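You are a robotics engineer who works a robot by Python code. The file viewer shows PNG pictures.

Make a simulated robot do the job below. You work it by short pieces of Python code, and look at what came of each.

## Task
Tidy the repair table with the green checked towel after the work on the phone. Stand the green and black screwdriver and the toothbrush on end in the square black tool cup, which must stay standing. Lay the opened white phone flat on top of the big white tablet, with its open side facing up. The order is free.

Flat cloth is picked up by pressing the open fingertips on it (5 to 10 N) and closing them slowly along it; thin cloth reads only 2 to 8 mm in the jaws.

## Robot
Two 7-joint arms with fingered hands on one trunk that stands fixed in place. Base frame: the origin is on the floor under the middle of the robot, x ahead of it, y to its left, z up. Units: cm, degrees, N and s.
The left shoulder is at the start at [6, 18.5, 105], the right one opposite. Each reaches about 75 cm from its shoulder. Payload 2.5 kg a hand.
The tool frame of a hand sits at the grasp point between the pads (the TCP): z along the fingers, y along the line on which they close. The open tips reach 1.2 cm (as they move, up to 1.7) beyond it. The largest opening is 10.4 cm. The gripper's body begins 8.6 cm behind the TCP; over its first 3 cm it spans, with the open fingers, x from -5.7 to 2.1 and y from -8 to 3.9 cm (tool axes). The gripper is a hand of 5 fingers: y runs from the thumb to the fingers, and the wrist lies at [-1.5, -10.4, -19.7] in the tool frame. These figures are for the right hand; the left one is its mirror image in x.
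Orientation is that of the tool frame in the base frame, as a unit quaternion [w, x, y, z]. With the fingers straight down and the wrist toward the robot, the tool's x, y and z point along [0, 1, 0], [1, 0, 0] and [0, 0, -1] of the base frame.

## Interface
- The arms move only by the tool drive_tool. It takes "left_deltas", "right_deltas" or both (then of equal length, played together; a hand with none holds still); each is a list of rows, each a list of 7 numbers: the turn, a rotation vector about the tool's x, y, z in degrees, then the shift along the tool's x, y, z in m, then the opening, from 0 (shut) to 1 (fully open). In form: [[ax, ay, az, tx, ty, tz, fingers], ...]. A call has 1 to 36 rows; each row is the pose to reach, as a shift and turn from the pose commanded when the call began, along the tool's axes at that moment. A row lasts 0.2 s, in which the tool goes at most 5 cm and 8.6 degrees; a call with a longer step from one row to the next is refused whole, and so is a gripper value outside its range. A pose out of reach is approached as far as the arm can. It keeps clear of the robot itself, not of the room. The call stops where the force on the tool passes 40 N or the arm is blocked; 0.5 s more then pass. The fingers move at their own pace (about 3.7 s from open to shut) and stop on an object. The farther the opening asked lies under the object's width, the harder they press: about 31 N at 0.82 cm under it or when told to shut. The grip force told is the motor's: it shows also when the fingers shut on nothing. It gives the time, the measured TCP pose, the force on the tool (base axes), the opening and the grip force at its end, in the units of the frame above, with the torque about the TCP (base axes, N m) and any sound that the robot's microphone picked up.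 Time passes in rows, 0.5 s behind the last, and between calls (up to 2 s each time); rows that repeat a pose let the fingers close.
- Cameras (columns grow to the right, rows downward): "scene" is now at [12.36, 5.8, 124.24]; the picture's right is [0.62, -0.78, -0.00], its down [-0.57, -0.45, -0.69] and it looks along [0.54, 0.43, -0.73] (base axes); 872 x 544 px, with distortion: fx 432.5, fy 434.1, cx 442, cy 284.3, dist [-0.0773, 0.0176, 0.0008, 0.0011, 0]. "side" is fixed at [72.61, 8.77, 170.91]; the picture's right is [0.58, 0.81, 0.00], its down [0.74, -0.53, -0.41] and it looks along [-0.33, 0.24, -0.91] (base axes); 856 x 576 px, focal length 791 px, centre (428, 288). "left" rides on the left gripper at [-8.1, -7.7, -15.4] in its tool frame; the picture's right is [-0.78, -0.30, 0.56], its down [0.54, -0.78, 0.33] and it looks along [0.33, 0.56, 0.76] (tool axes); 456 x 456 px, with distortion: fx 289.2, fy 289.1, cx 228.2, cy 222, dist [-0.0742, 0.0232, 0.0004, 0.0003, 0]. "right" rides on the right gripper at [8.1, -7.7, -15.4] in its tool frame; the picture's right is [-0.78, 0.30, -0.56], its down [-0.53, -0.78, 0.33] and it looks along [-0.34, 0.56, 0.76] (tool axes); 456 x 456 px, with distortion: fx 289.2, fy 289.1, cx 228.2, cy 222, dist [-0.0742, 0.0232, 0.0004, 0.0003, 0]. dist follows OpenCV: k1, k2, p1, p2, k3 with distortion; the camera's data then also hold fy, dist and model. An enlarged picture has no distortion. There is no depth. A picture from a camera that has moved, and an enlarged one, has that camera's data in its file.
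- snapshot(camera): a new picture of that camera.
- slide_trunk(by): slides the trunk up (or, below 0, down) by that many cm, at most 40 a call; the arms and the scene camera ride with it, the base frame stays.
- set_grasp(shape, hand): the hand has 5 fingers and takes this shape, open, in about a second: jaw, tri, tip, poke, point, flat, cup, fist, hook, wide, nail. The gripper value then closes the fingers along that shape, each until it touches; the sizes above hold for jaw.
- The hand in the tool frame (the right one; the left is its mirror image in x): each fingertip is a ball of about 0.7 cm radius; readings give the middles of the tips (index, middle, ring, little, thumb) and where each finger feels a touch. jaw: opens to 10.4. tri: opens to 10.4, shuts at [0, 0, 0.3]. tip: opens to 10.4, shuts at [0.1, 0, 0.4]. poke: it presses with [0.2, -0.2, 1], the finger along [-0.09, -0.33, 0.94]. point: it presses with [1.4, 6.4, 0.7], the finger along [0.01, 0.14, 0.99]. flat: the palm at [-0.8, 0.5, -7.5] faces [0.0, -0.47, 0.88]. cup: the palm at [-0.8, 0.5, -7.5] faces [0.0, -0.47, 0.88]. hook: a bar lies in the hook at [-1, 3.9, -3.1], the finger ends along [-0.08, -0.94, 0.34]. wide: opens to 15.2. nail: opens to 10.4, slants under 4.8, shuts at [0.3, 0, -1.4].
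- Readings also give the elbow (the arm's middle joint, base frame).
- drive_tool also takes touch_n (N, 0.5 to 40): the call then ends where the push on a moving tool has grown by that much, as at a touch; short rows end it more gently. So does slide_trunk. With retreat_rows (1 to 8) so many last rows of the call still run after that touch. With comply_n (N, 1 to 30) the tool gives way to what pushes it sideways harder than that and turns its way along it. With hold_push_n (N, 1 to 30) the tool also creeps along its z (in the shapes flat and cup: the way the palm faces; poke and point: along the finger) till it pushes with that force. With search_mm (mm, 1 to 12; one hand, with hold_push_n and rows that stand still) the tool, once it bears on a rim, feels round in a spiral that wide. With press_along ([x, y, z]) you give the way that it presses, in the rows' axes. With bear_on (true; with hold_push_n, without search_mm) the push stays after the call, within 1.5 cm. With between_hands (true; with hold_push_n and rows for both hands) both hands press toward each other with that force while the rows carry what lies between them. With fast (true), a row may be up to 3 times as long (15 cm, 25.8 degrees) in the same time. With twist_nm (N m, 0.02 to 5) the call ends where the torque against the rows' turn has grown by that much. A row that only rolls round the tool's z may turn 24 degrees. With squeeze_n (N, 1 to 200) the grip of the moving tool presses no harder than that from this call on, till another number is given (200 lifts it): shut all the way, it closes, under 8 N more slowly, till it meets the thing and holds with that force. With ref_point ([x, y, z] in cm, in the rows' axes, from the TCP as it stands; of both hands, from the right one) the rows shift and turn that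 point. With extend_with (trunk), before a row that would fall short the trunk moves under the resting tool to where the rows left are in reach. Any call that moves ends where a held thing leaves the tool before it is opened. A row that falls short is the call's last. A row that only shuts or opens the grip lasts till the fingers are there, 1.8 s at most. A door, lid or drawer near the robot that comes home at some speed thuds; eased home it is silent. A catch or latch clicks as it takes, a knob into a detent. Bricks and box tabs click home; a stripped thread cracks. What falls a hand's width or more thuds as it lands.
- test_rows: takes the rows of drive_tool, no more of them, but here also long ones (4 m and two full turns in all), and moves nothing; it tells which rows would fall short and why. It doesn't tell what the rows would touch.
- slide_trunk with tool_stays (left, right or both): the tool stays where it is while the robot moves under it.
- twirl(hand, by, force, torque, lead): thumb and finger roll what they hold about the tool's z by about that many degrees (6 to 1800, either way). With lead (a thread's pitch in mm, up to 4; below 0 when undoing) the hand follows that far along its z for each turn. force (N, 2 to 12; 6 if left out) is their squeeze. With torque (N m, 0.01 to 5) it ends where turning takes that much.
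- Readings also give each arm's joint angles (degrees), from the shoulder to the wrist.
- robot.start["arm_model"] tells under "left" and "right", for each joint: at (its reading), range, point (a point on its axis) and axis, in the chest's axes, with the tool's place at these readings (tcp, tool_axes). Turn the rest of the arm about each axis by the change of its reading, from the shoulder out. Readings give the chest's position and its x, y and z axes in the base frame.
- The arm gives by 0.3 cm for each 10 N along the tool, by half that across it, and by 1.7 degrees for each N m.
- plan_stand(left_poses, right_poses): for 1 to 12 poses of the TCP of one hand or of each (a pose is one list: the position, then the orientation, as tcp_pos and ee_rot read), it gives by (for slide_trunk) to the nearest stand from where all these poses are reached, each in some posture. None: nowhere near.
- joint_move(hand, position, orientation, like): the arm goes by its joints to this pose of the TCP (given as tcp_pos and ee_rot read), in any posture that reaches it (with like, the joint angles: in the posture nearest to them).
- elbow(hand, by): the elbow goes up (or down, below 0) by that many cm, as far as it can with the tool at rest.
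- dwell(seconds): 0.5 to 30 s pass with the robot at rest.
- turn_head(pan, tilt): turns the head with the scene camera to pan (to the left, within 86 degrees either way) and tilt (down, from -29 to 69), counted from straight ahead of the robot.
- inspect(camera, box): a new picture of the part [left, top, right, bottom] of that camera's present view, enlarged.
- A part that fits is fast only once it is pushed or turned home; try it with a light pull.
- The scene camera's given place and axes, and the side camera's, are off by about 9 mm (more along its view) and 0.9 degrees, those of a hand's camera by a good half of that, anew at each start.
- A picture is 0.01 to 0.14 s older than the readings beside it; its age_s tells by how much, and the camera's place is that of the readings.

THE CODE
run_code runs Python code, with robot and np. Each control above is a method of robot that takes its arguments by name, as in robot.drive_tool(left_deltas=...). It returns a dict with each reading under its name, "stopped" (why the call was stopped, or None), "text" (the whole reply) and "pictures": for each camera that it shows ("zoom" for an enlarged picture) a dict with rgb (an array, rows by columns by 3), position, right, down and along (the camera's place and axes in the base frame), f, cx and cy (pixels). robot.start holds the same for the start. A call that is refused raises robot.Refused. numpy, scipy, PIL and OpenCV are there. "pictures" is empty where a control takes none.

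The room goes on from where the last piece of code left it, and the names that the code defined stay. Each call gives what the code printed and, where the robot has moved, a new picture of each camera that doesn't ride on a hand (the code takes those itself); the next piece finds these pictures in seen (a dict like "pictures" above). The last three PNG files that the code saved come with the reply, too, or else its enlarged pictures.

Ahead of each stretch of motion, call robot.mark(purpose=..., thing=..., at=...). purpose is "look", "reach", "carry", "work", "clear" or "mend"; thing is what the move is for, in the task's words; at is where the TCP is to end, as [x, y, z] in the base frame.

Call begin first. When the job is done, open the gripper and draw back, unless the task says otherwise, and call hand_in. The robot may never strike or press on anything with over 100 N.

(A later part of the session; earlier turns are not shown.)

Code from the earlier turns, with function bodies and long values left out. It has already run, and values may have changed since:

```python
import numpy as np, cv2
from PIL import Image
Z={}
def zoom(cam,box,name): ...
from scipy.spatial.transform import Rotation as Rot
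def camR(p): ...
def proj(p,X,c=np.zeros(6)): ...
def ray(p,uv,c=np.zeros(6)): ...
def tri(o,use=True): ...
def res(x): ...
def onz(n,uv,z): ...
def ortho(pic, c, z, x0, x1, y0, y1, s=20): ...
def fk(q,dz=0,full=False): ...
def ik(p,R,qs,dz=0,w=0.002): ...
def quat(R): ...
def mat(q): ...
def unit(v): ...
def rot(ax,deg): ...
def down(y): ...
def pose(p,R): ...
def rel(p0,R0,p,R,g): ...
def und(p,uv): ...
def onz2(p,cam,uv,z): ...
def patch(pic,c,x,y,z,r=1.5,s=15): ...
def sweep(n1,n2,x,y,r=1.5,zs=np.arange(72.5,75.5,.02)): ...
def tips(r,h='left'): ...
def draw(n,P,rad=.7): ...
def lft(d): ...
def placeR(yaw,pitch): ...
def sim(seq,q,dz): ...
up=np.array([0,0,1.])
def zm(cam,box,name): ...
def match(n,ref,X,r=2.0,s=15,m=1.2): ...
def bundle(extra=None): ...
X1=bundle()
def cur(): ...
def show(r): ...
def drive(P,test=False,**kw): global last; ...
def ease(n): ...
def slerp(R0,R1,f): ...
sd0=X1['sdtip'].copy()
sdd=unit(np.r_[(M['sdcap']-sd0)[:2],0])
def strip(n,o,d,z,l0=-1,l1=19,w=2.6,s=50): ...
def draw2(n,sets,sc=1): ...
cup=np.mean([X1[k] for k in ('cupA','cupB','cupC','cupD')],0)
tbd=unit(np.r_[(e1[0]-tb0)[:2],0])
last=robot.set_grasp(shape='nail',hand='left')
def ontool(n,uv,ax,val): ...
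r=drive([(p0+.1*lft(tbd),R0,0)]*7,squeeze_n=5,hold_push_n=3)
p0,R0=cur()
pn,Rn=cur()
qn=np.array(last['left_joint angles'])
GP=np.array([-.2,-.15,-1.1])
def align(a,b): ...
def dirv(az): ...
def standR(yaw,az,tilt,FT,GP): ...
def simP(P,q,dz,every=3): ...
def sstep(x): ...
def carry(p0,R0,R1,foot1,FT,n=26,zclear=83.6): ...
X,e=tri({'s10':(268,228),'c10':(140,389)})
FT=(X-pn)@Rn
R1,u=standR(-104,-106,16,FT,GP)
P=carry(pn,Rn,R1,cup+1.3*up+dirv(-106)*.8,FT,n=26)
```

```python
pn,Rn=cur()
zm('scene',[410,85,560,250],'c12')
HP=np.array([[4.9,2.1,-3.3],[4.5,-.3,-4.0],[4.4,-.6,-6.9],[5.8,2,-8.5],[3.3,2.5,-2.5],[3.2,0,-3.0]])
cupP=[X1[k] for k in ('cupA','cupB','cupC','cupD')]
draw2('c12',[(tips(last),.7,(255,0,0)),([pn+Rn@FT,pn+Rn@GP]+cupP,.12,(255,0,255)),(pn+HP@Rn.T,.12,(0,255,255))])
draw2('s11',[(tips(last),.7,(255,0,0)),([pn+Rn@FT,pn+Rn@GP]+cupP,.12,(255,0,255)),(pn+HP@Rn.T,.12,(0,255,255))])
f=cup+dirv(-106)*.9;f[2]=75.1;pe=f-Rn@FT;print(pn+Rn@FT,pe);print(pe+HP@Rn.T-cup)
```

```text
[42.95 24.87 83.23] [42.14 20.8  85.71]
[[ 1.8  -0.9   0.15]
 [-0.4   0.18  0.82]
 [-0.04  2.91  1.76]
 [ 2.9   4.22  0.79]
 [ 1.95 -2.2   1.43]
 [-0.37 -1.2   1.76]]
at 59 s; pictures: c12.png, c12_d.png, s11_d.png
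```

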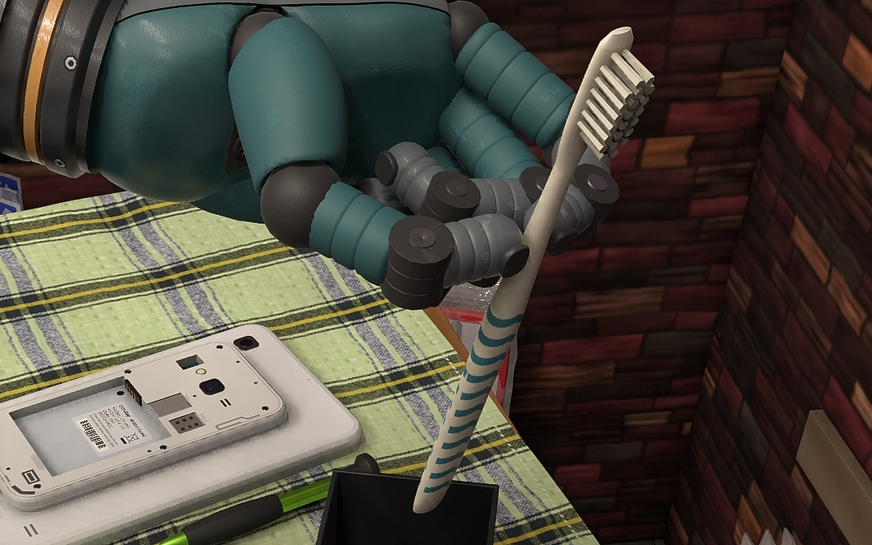

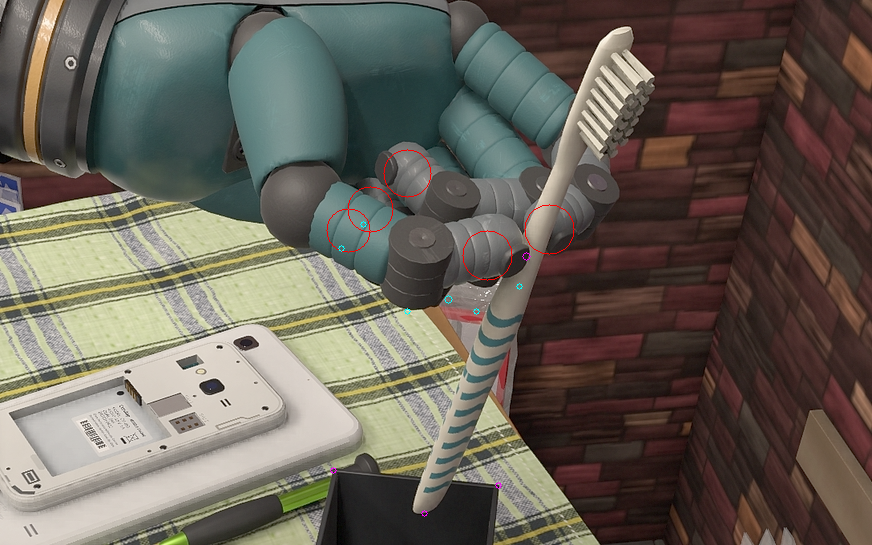

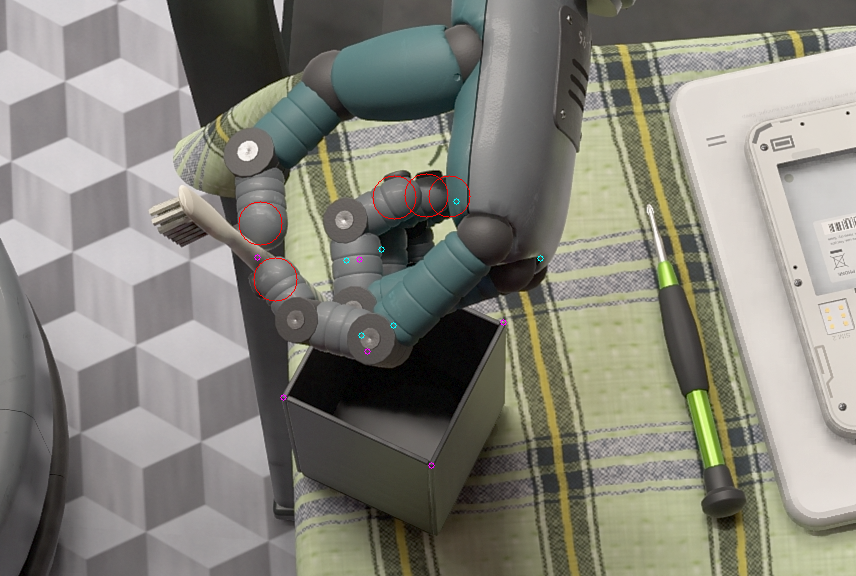

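```python
p0,R0=cur()
f=cup+dirv(-106)*.85;f[2]=75.0;pe=f-R0@FT
fr=[.04,.14,.28,.44,.6,.74,.84]
drive([(p0+(pe-p0)*k,R0,0) for k in fr+[.905,.945,.97,.987,1]],touch_n=2.0)
zm('side',[330,250,480,400],'s11');zm('left',[0,100,356,456],'l11');zm('scene',[410,160,550,320],'c11');
```

```text
time: 62.9
left_tcp_pos: [42.26, 20.86, 85.63]
left_ee_rot: [0.36, 0.623, 0.507, -0.475]
left_wrist_force: [-0.4, -0.5, -0.4]
left_ft_torque: [0.01, -0.01, 0.01]
left_gripper_width: 0.41
left_grip_force: 4.5
left_shape: nail
left_fingertips: [[-0.45, 0.87, -1.42], [0.7, -0.24, -5.68], [2.46, -0.48, -6.37], [3.65, -0.58, -6.87], [-0.19, -1.13, -1.61]]
left_touch: [[-0.08, 0.25, -0.98], -, -, -, [-0.24, -0.5, -1.23]]
left_joint angles: [41.9, 80.3, -47.4, 94.2, 157.6, -54.0, -3.8]
left_elbow: [11.08, 45.1, 92.82]
left joints allow a turn about the tool's z of: [90.0, -120.0]
trunk travel left (down, up): [-51.7, 33.3]
chest position: [0.37, 0.17, 96.21]
at 63 s; pictures: scene, side, s11.png, l11.png, c11.png
```

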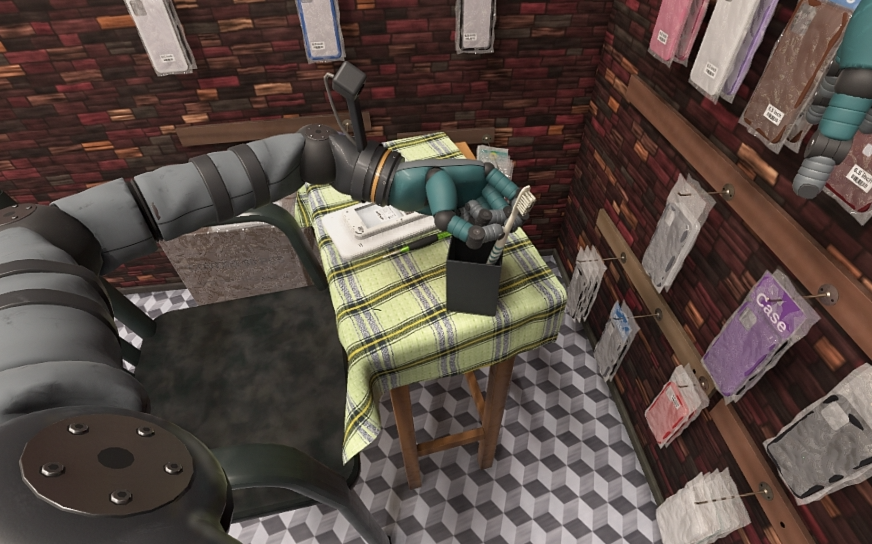

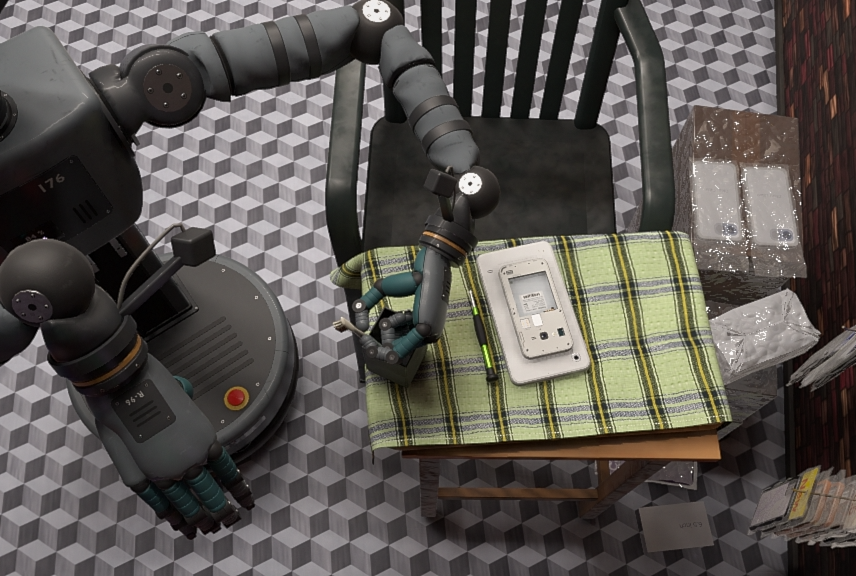

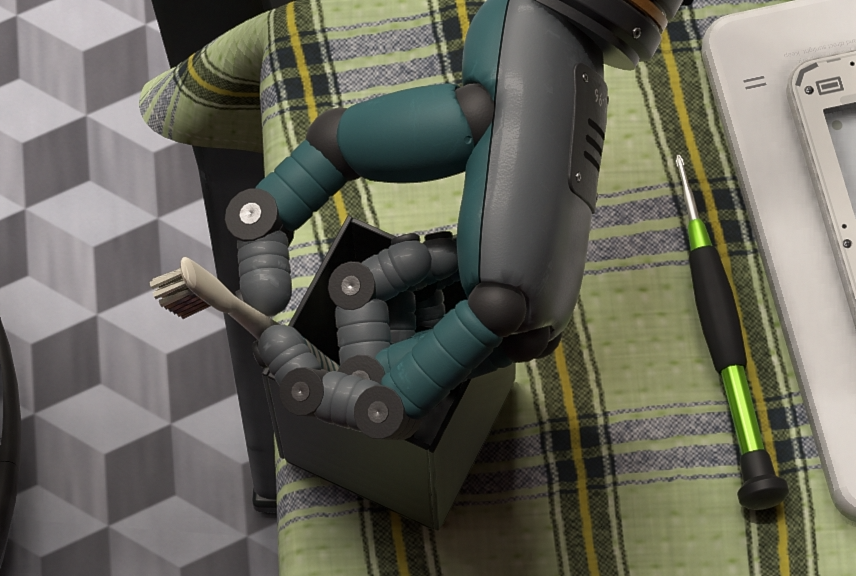

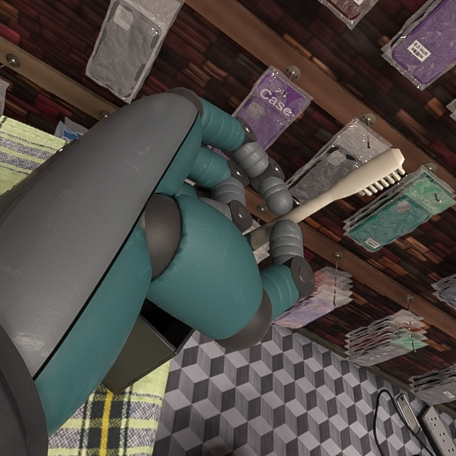

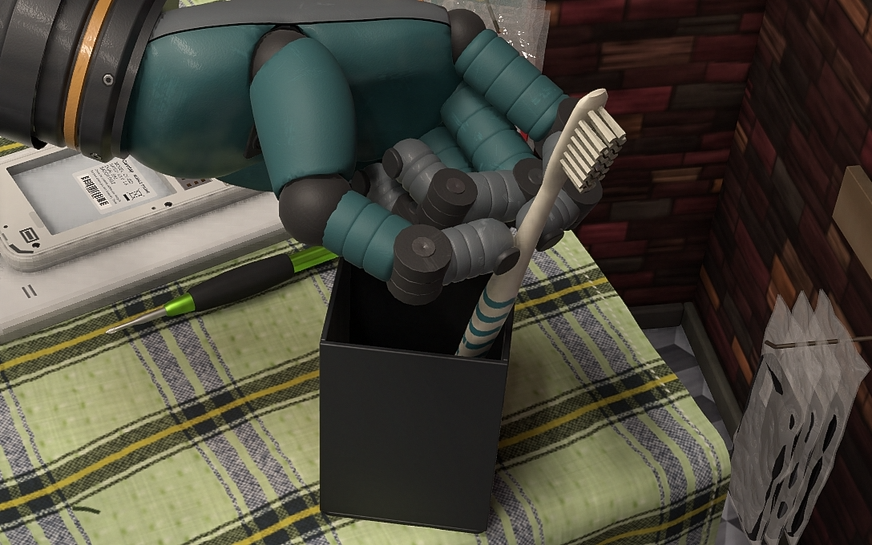

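```python
p0,R0=cur()
t=p0-3.5*R0[:,2]+.6*up
robot.mark(purpose='clear',thing='toothbrush',at=[float(v) for v in t])
drive([(p0,R0,g) for g in (.12,.2,.27,.27)]+[(p0+(t-p0)*k,R0,.27) for k in ease(5)])
zm('side',[330,250,480,400],'s11');zm('scene',[410,160,550,320],'c11');
```

```text
time: 66.0
left_tcp_pos: [43.01, 24.14, 87.16]
left_ee_rot: [0.36, 0.622, 0.508, -0.474]
left_wrist_force: [0.3, -1.0, 0.4]
left_ft_torque: [-0.02, 0.02, 0.03]
left_gripper_width: 2.67
left_grip_force: 0.0
left_shape: nail
left_fingertips: [[-0.21, 2.11, -1.28], [0.83, -0.4, -4.75], [2.49, -0.73, -5.46], [3.59, -0.79, -6.2], [-0.19, -2.12, -1.53]]
left_joint angles: [45.0, 79.2, -45.6, 86.0, 156.3, -62.3, -2.0]
left_elbow: [11.44, 44.61, 92.3]
left joints allow a turn about the tool's z of: [80.0, -100.0]
trunk travel left (down, up): [-51.7, 33.3]
chest position: [0.36, 0.18, 96.21]
at 66 s; pictures: scene, side, s11.png, c11.png
```

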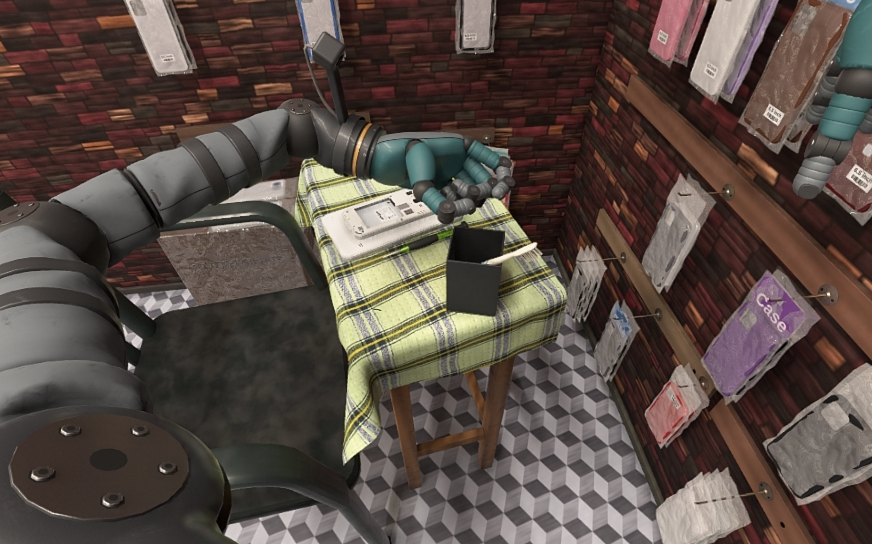

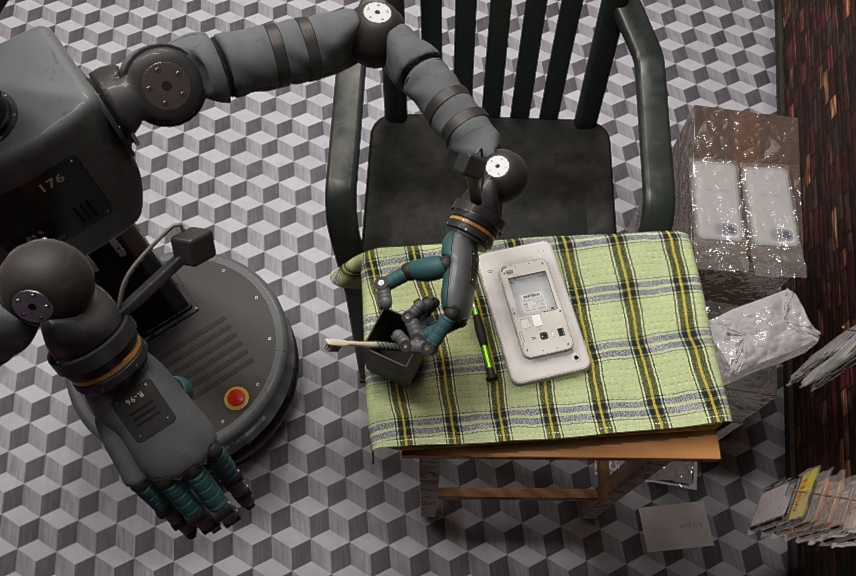

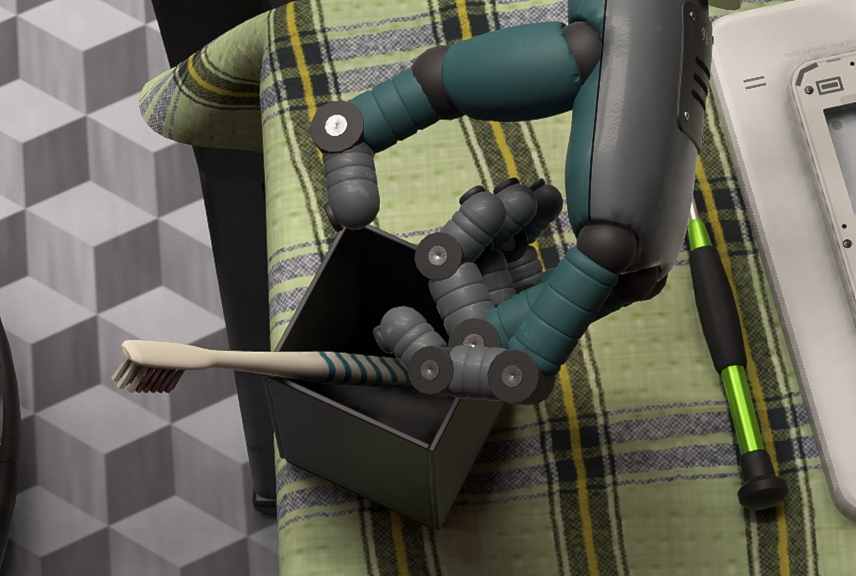

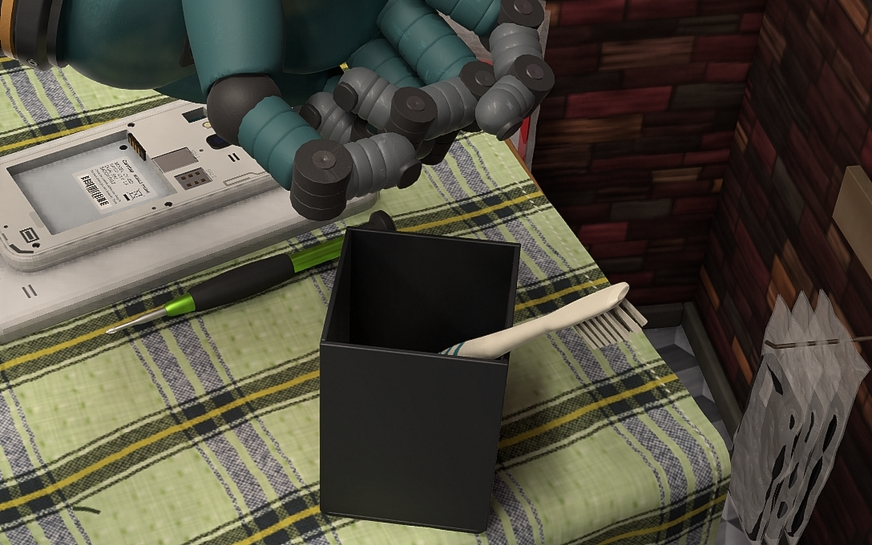

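```python
H,e=tri({'s11':(124,347),'c11':(626,287)});print(H,e)
S,e=tri({'s11':(322,366),'c11':(462,351)});print(S,e)
Nk,e=tri({'s11':(222,359),'c11':(553,322)});print(Nk,e)
for a in (S,Nk):
    d=unit(H-a);print(d,np.degrees(np.arccos(d[2])),H-18.1*d)
for k,o in dict(A={'c11':(320,341)},D={'c11':(508,362),'s11':(268,375)},C={'c11':(520,243),'s11':(431,450)}).items():
    if len(o)>1: print(k,tri(o))
zm('side',[440,280,540,400],'s12');zm('scene',[375,205,475,265],'c12')
Image.fromarray(np.vstack([strip(n,sd0,sdd,73.92,l1=15,w=5,s=50) for n in ('s12','c12')])).save('st2.png')
```

```text
[41.15 17.95 87.68] [0.03 0.03]
[42.67 23.58 80.73] [0.09 0.09]
[42.   20.43 84.41] [0.12 0.12]
[-0.17 -0.62  0.77] 40.04086586423787 [44.17 29.19 73.82]
[-0.2  -0.59  0.78] 38.82467718472525 [44.84 28.68 73.58]
D (array([42.28, 21.78, 81.67]), array([0.02, 0.02]))
C (array([47.29, 24.53, 81.8 ]), array([0.01, 0.01]))
at 66 s; pictures: s12.png, c12.png, st2.png
```

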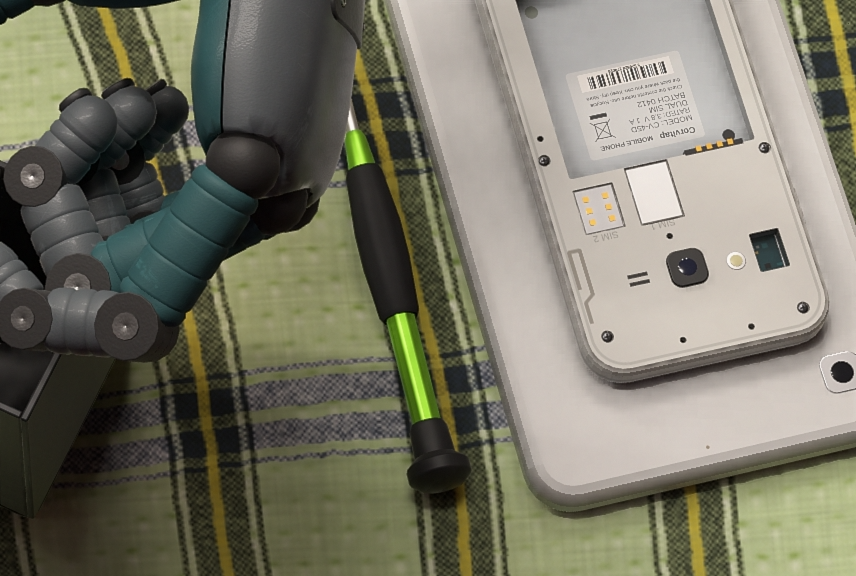

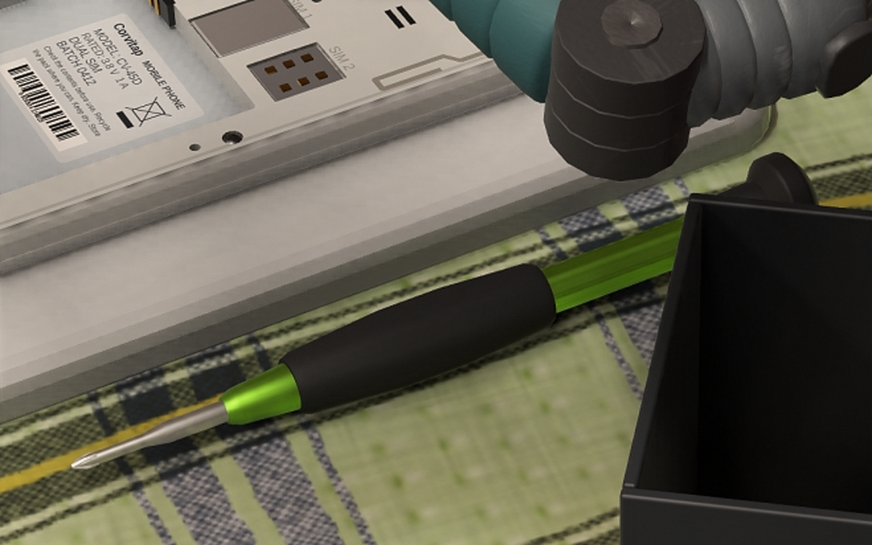

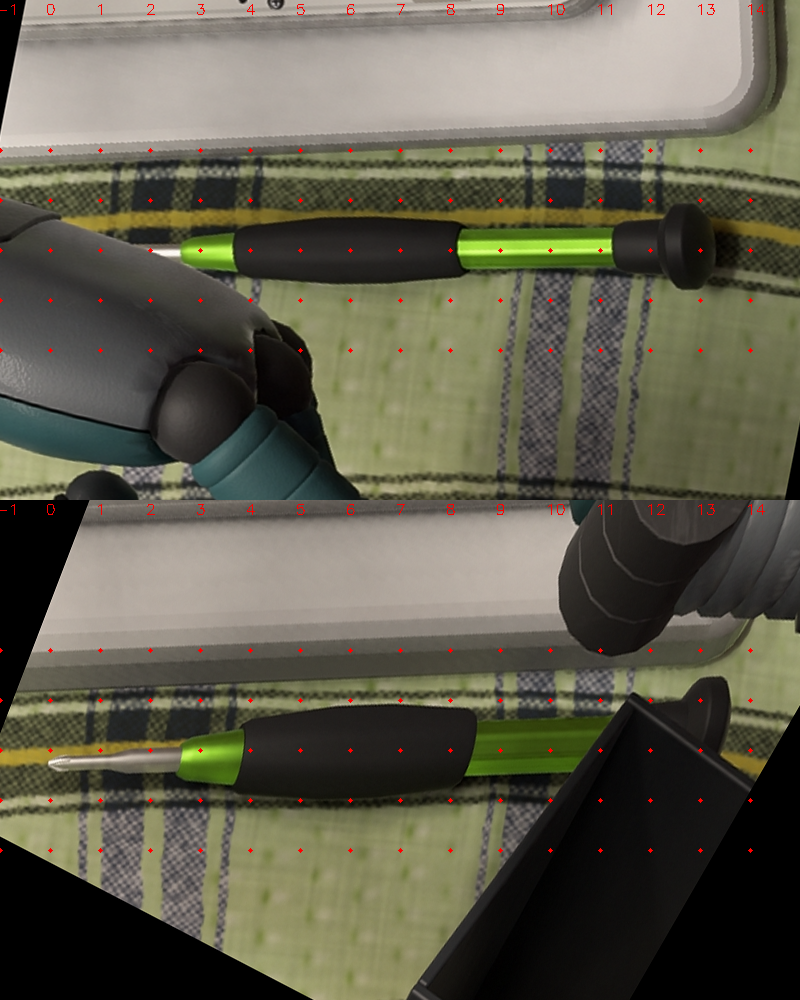

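```python
d=unit([-0.175,-0.608,0.774]);gp=H-4.8*d;print(gp)
GP2=np.array([-.2,-.1,-1.25]);Rg=placeR(-106,49);pg=gp-Rg@GP2
p0,R0=cur();P=[]
n=12
for t in np.arange(1,n+1)/n:
    R=slerp(R0,Rg,sstep(t/.75));s=sstep(t)
    a=p0+R0@GP2;b=gp-2.6*Rg[:,2]
    c=(1-s)**2*a+2*s*(1-s)*b+s*s*gp
    P.append((c-R@GP2,R,.22))
print([round(float((p+HP@R.T)[:,2].min()-81.75),2) for p,R,g in P])
simP(P,np.array(last['left_joint angles']),-9,4)
robot.mark(purpose='mend',thing='toothbrush',at=[float(v) for v in pg])
drive(P)
zm('side',[310,290,430,390],'s11');zm('scene',[450,200,560,290],'c11');zm('left',[170,210,330,370],'l11');
```

```text
[41.99 20.87 83.96]
[1.61, 1.61, 1.62, 1.62, 1.62, 1.59, 1.5, 1.32, 1.02, 0.7, 0.49, 0.41]
3 [ 50.  80. -46.  92. 142. -60.   2.] 0.0 elb [12. 45. 93.] wr [37. 43. 95.]
7 [ 56.  80. -48. 103. 121. -57.  12.] 0.0 elb [12. 45. 94.] wr [36. 38. 98.]
11 [ 55.  80. -49. 106. 119. -55.  13.] 0.0 elb [12. 45. 94.] wr [36. 37. 97.]
time: 68.8
left_tcp_pos: [41.98, 20.11, 82.98]
left_ee_rot: [0.21, 0.749, 0.563, -0.278]
left_wrist_force: [0.8, 0.3, 0.5]
left_ft_torque: [0.01, 0.0, -0.01]
left_gripper_width: 2.22
left_grip_force: 0.0
left_shape: nail
left_fingertips: [[-0.37, 1.89, -1.3], [0.93, -0.46, -4.68], [2.49, -0.76, -5.5], [3.69, -0.77, -6.23], [-0.13, -1.9, -1.5]]
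left_joint angles: [53.8, 80.5, -48.0, 107.0, 118.6, -54.1, 13.3]
left_elbow: [11.46, 44.93, 93.86]
left joints allow a turn about the tool's z of: [100.0, -160.0]
trunk travel left (down, up): [-51.7, 33.3]
chest position: [0.36, 0.16, 96.21]
at 69 s; pictures: scene, side, s11.png, c11.png, l11.png
```

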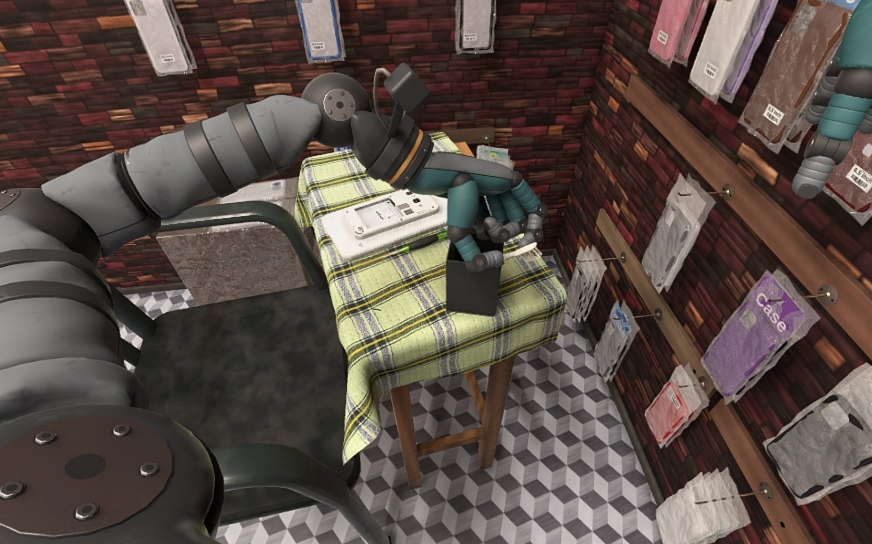

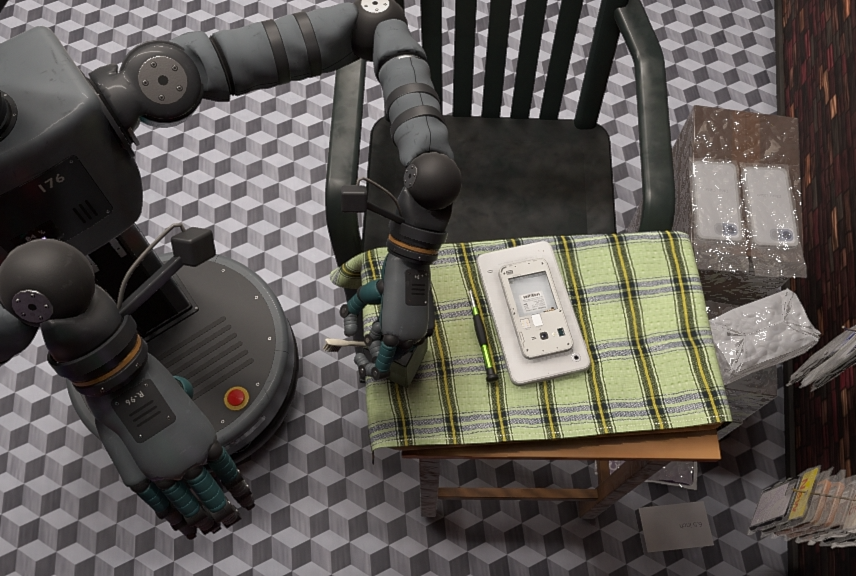

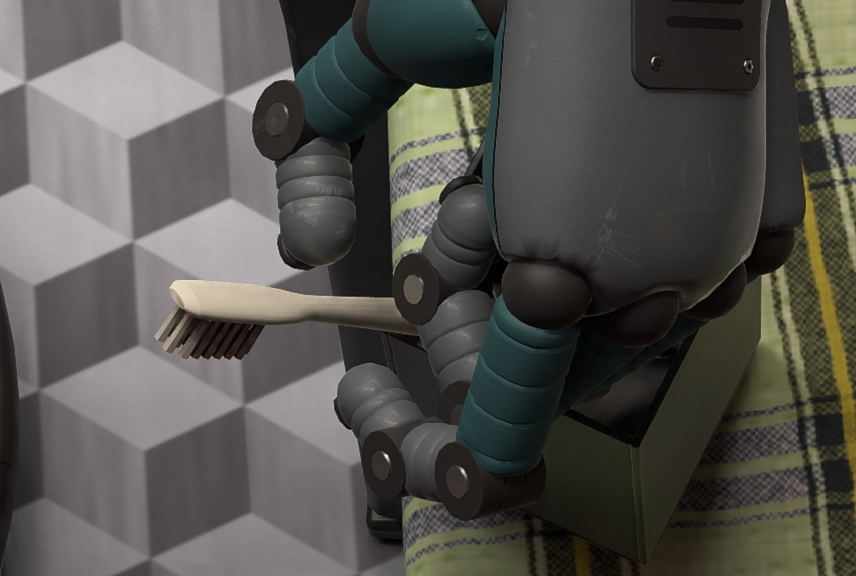

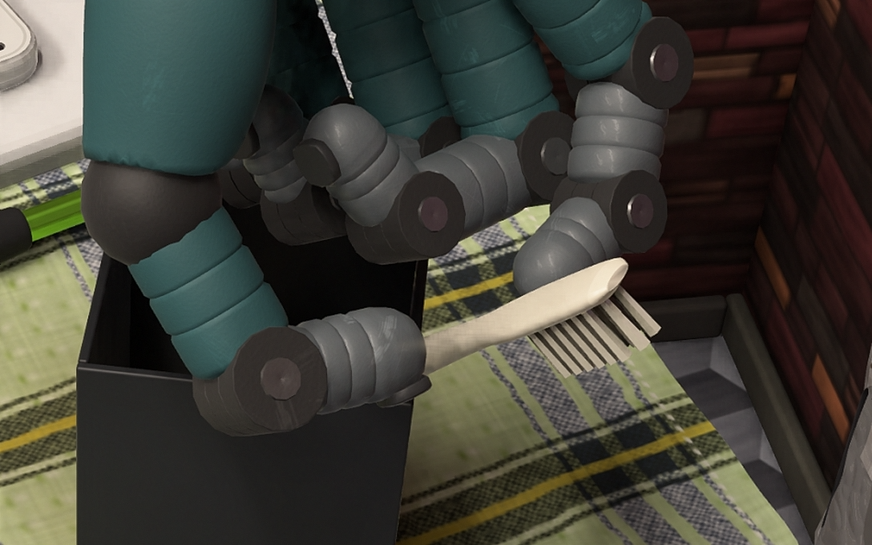

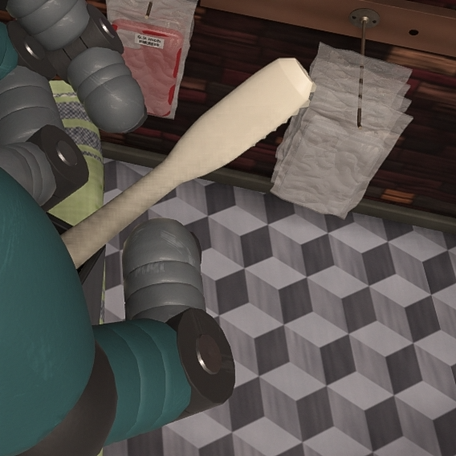

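```python
pn,Rn=cur()
J,e=tri({'s11':(305,308),'c11':(480,332),'l11':(170,172)});print((J-pn)@Rn,e)
H2,e=tri({'s11':(173,294),'c11':(622,272),'l11':(305,72)});print((H2-pn)@Rn,e)
a=(J-pn)@Rn;dt=d@Rn;a=a+dt*(-.2-a[0])/dt[0];print('neck at pinch',a)
off=np.array([0,a[1]+.1,a[2]+1.25]);print(off)
if np.abs(off).max()<.5:
    t=pn+Rn@off
    drive([(t,Rn,.1)]+[(t,Rn,0)]*6,squeeze_n=5)
zm('side',[310,290,430,390],'s11');zm('scene',[450,200,560,290],'c11');zm('left',[170,210,330,370],'l11');
```

```text
[-0.72 -0.3  -1.18] [0.1  0.1  0.12]
[-4.57 -0.25 -1.84] [0.06 0.2  0.21]
neck at pinch [-0.2  -0.3  -1.08]
[ 0.   -0.2   0.17]
time: 71.2
left_tcp_pos: [41.8, 20.26, 82.81]
left_ee_rot: [0.21, 0.749, 0.563, -0.278]
left_wrist_force: [0.4, -0.3, 0.2]
left_mean force: [0.14, -0.11, 0.27]
left_ft_torque: [0.01, 0.0, 0.01]
left_gripper_width: 0.12
left_grip_force: 5.0
left_shape: nail
left_fingertips: [[-0.39, 0.47, -1.4], [0.77, -0.32, -5.71], [2.52, -0.63, -6.35], [3.65, -0.61, -6.9], [-0.21, -1.24, -1.42]]
left_touch: [[-0.49, -0.04, -1.3], -, -, -, [-0.26, -0.59, -0.95]]
left_joint angles: [53.4, 81.1, -48.0, 107.6, 118.9, -53.5, 13.2]
left_elbow: [11.28, 45.02, 93.97]
left joints allow a turn about the tool's z of: [100.0, -160.0]
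trunk travel left (down, up): [-51.7, 33.3]
chest position: [0.36, 0.15, 96.21]
at 71 s; pictures: scene, side, s11.png, c11.png, l11.png
```

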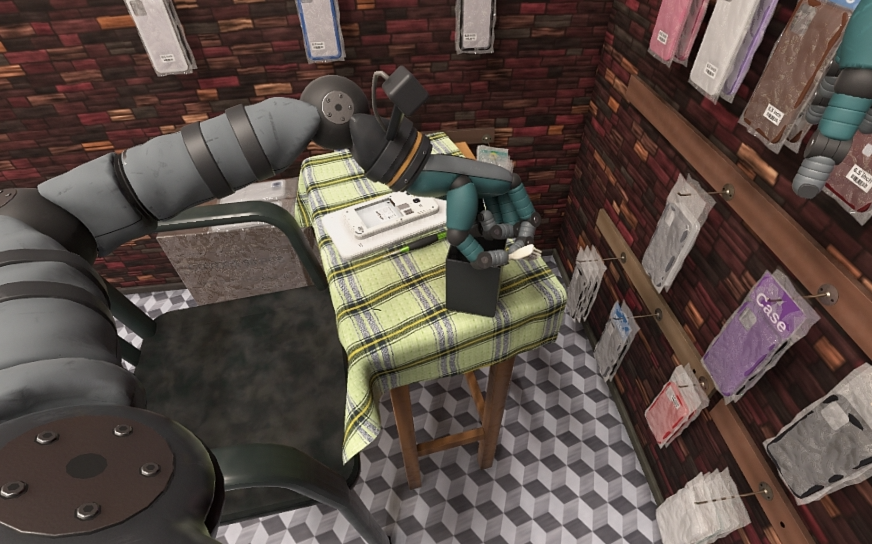

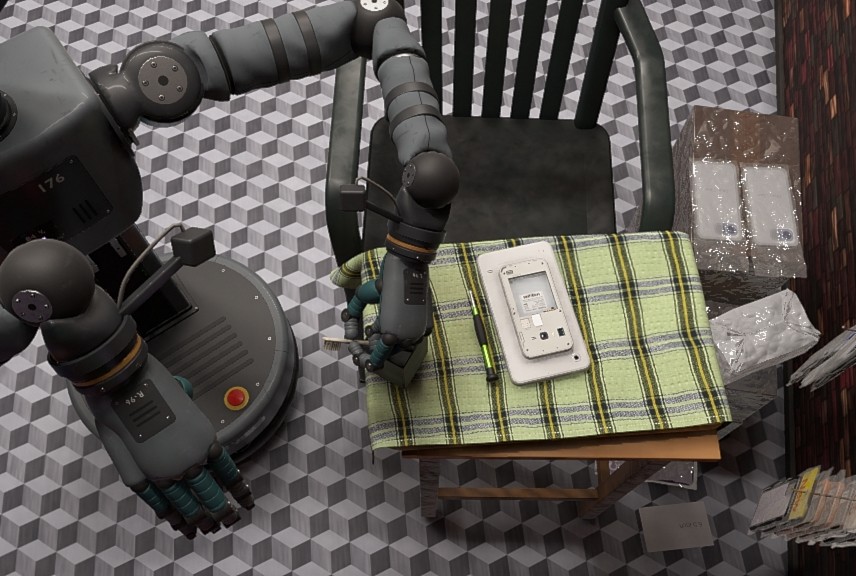

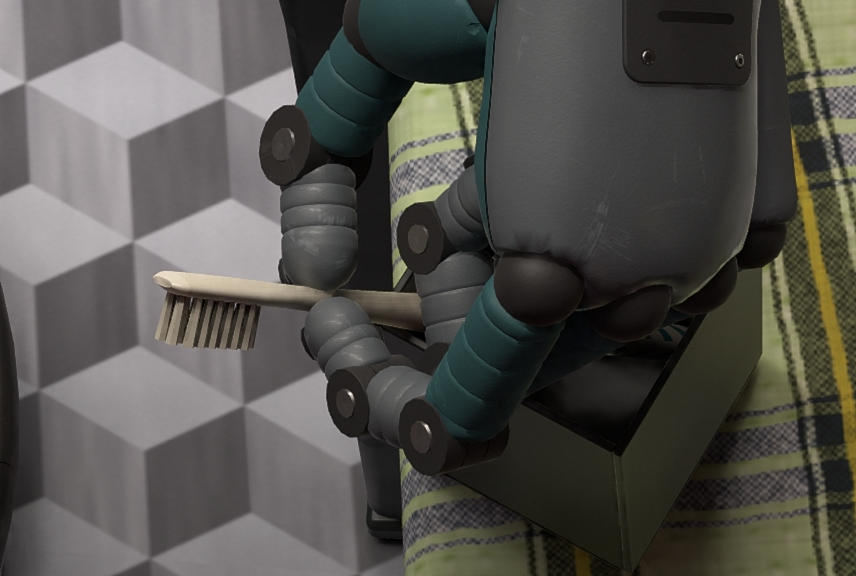

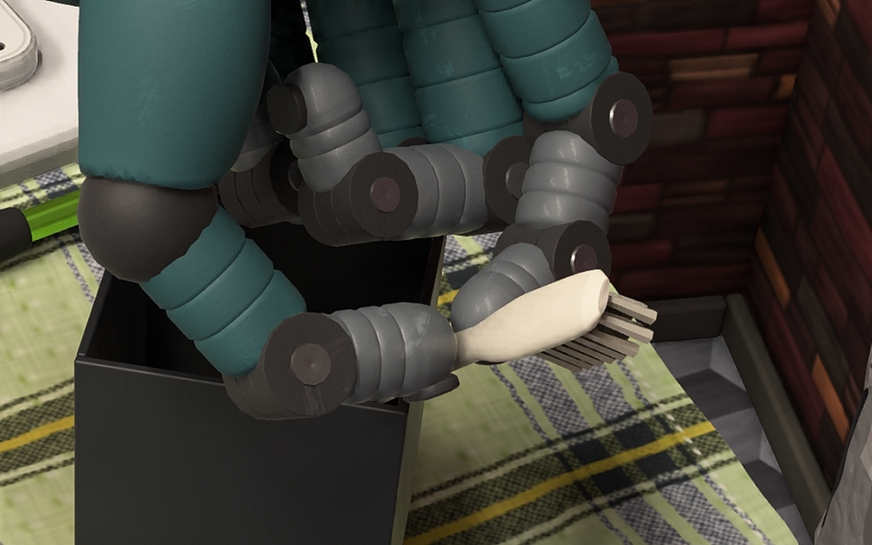

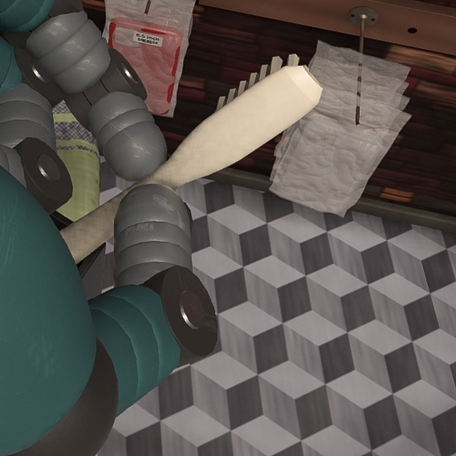

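```python
pn,Rn=cur()
A_=onz('c11',(76,355),81.75);D_=onz('c11',(410,406),81.75);C_=onz('s11',(621,453),81.75)
print(A_,D_,C_,'before',onz('c11',(78,362),81.75),onz('s11',(637,444),81.75))
print('bottom C',onz('s11',(627,573),73.2),'before',onz('s11',(645,563),73.2))
cup2=(A_+C_)/2;azD=np.degrees(np.arctan2(*(C_-A_)[1::-1]))-90;print(cup2,azD)
H3,e=tri({'s11':(157,277),'c11':(606,292),'l11':(313,80)});print(H3,(H3-pn)@Rn,e)
J3,e=tri({'s11':(300,297),'c11':(466,345),'l11':(170,180)});print(J3,(J3-pn)@Rn,e)
F=cup2-3.3*dirv(azD);F[2]=73.7;print(F,np.linalg.norm(H3-F),unit(H3-F),unit(H3-J3))
zm('scene',[425,215,545,325],'c13');zm('side',[355,320,435,392],'s13');
```

```text
[39.48 27.11 81.75] [42.06 21.67 81.75] [47.28 24.2  81.75] before [39.36 26.97 81.75] [47.31 24.58 81.75]
bottom C [47.23 24.17 73.2 ] before [47.27 24.63 73.2 ]
[43.38 25.65 81.75] -110.42397098462635
[40.72 17.99 87.34] [-4.84 -0.4  -1.81] [0.16 0.1  0.18]
[41.51 20.47 84.27] [-0.86 -0.33 -1.18] [0.12 0.03 0.1 ]
[44.53 28.75 73.7 ] 17.78669198346964 [-0.21 -0.6   0.77] [-0.2  -0.62  0.76]
at 71 s; pictures: c13.png, s13.png
```

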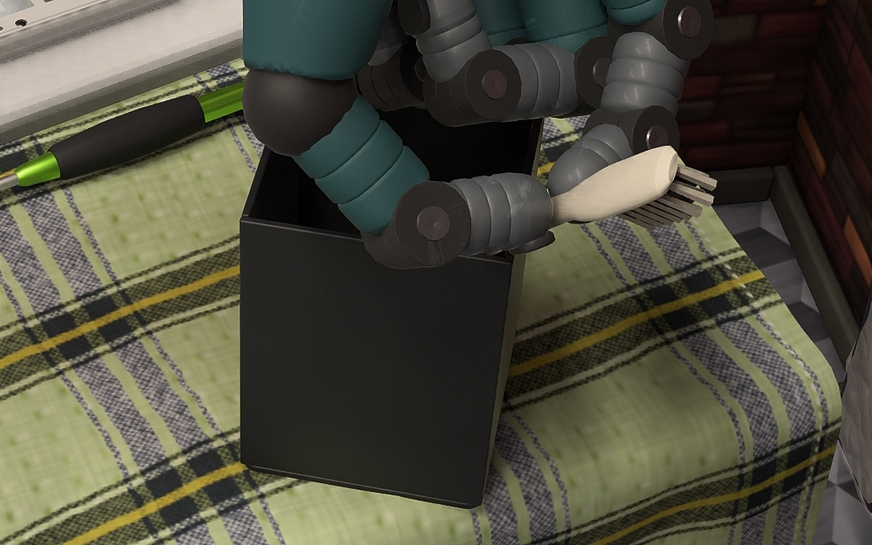

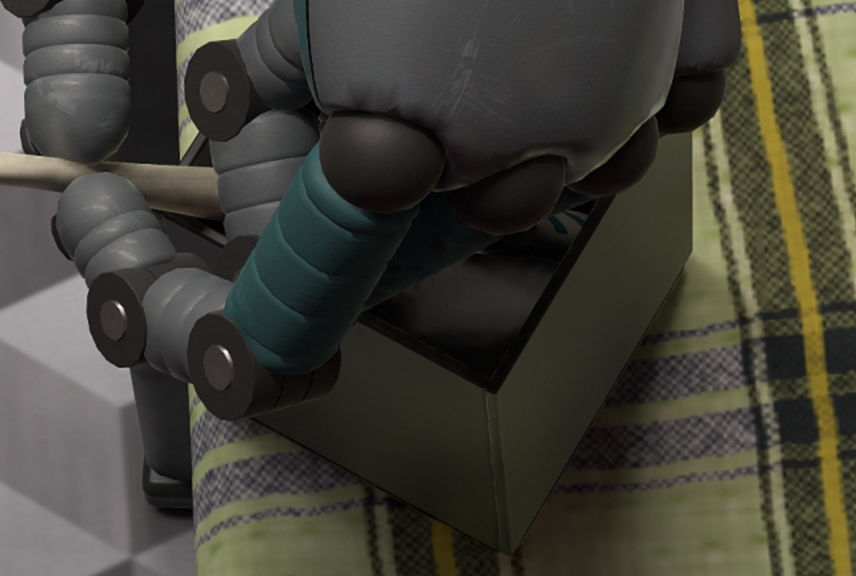

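```python
F=np.array([44.55,28.8,73.62]);FT=(F-pn)@Rn;GP=np.array([-.3,-.32,-1.1]);HT=(H3-pn)@Rn
u0=unit(Rn@(GP-FT));th0=np.degrees(np.arccos(u0[2]));rim0=F+u0*(81.75-F[2])/u0[2];print(th0,rim0-cup2,FT)
azD=-109.5
u1=dirv(azD)*np.sin(np.radians(10.5))+up*np.cos(np.radians(10.5));R1=align(u0,u1)@Rn
rim1=cup2+2.9*dirv(azD);P=[];n=12
for t in np.arange(1,n+1)/n:
    s=sstep(t);R=slerp(Rn,R1,s);u=unit(R@(GP-FT))
    rim=rim0+(rim1-rim0)*min(1,3*t)-.25*np.sin(np.pi*t)*dirv(azD)
    fz=F[2]+.35*min(1,4*t)+.15*np.sin(np.pi*t)
    f=rim-u*(81.75-fz)/u[2];P.append((f-R@FT,R,0))
print([round(float((p+HP@R.T)[:,2].min()-81.75),2) for p,R,g in P])
robot.mark(purpose='mend',thing='toothbrush',at=[float(v) for v in P[-1][0]-.5*up])
r=drive(P)
zm('left',[170,210,330,370],'l12')
if not r['stopped']:
    p0,R0=cur()
    drive([(p0-h*up,R0,0) for h in np.arange(.1,1.0,.09)],touch_n=1.3)
pn,Rn=cur();print(pn+Rn@FT)
zm('side',[310,270,450,400],'s11');zm('scene',[420,160,560,320],'c11');zm('left',[170,210,330,370],'l11');
```

```text
39.745150944307895 [-1.15 -3.2   0.  ] [12.79  0.26  1.1 ]
[0.55, 0.77, 1.03, 1.16, 1.26, 1.33, 1.35, 1.33, 1.28, 1.2, 1.13, 1.07]
time: 73.9
left_tcp_pos: [42.07, 20.98, 86.11]
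left_ee_rot: [0.332, 0.651, 0.496, -0.469]
left_wrist_force: [-0.2, 0.7, 0.4]
left_ft_torque: [0.01, -0.05, 0.03]
left_gripper_width: 0.04
left_grip_force: 5.6
left_shape: nail
left_fingertips: [[-0.39, 0.47, -1.4], [0.77, -0.32, -5.71], [2.5, -0.55, -6.47], [3.74, -0.61, -7.07], [-0.2, -1.1, -1.54]]
left_touch: [[-0.25, -0.06, -1.14], -, -, -, [-0.18, -0.52, -0.98]]
left_joint angles: [43.9, 77.9, -44.0, 92.0, 151.0, -59.8, 0.3]
left_elbow: [11.91, 44.89, 92.0]
left joints allow a turn about the tool's z of: [80.0, -120.0]
trunk travel left (down, up): [-51.7, 33.3]
chest position: [0.37, 0.17, 96.21]
time: 76.2
left_tcp_pos: [42.06, 20.87, 85.73]
left_ee_rot: [0.331, 0.651, 0.497, -0.468]
left_wrist_force: [0.1, -0.1, 0.3]
left_ft_torque: [-0.02, -0.01, 0.0]
left_gripper_width: 0.04
left_grip_force: 5.0
left_shape: nail
left_fingertips: [[-0.39, 0.47, -1.4], [0.77, -0.32, -5.71], [2.5, -0.55, -6.47], [3.74, -0.61, -7.07], [-0.2, -1.1, -1.54]]
left_touch: [[-0.3, -0.04, -1.17], -, -, -, [-0.05, -0.59, -1.02]]
left_joint angles: [43.1, 77.5, -44.1, 91.6, 151.0, -59.6, -0.6]
left_elbow: [12.11, 44.66, 92.15]
left joints allow a turn about the tool's z of: [80.0, -120.0]
trunk travel left (down, up): [-51.7, 33.3]
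chest position: [0.36, 0.16, 96.2]
stopped in row 9 (left hand): the force on the tool changed by as much as was asked; the commanded pose now lies on the row's line, as far along as the tool got
[42.86 24.13 73.33]
at 76 s; pictures: scene, side, s11.png, c11.png, l11.png
```

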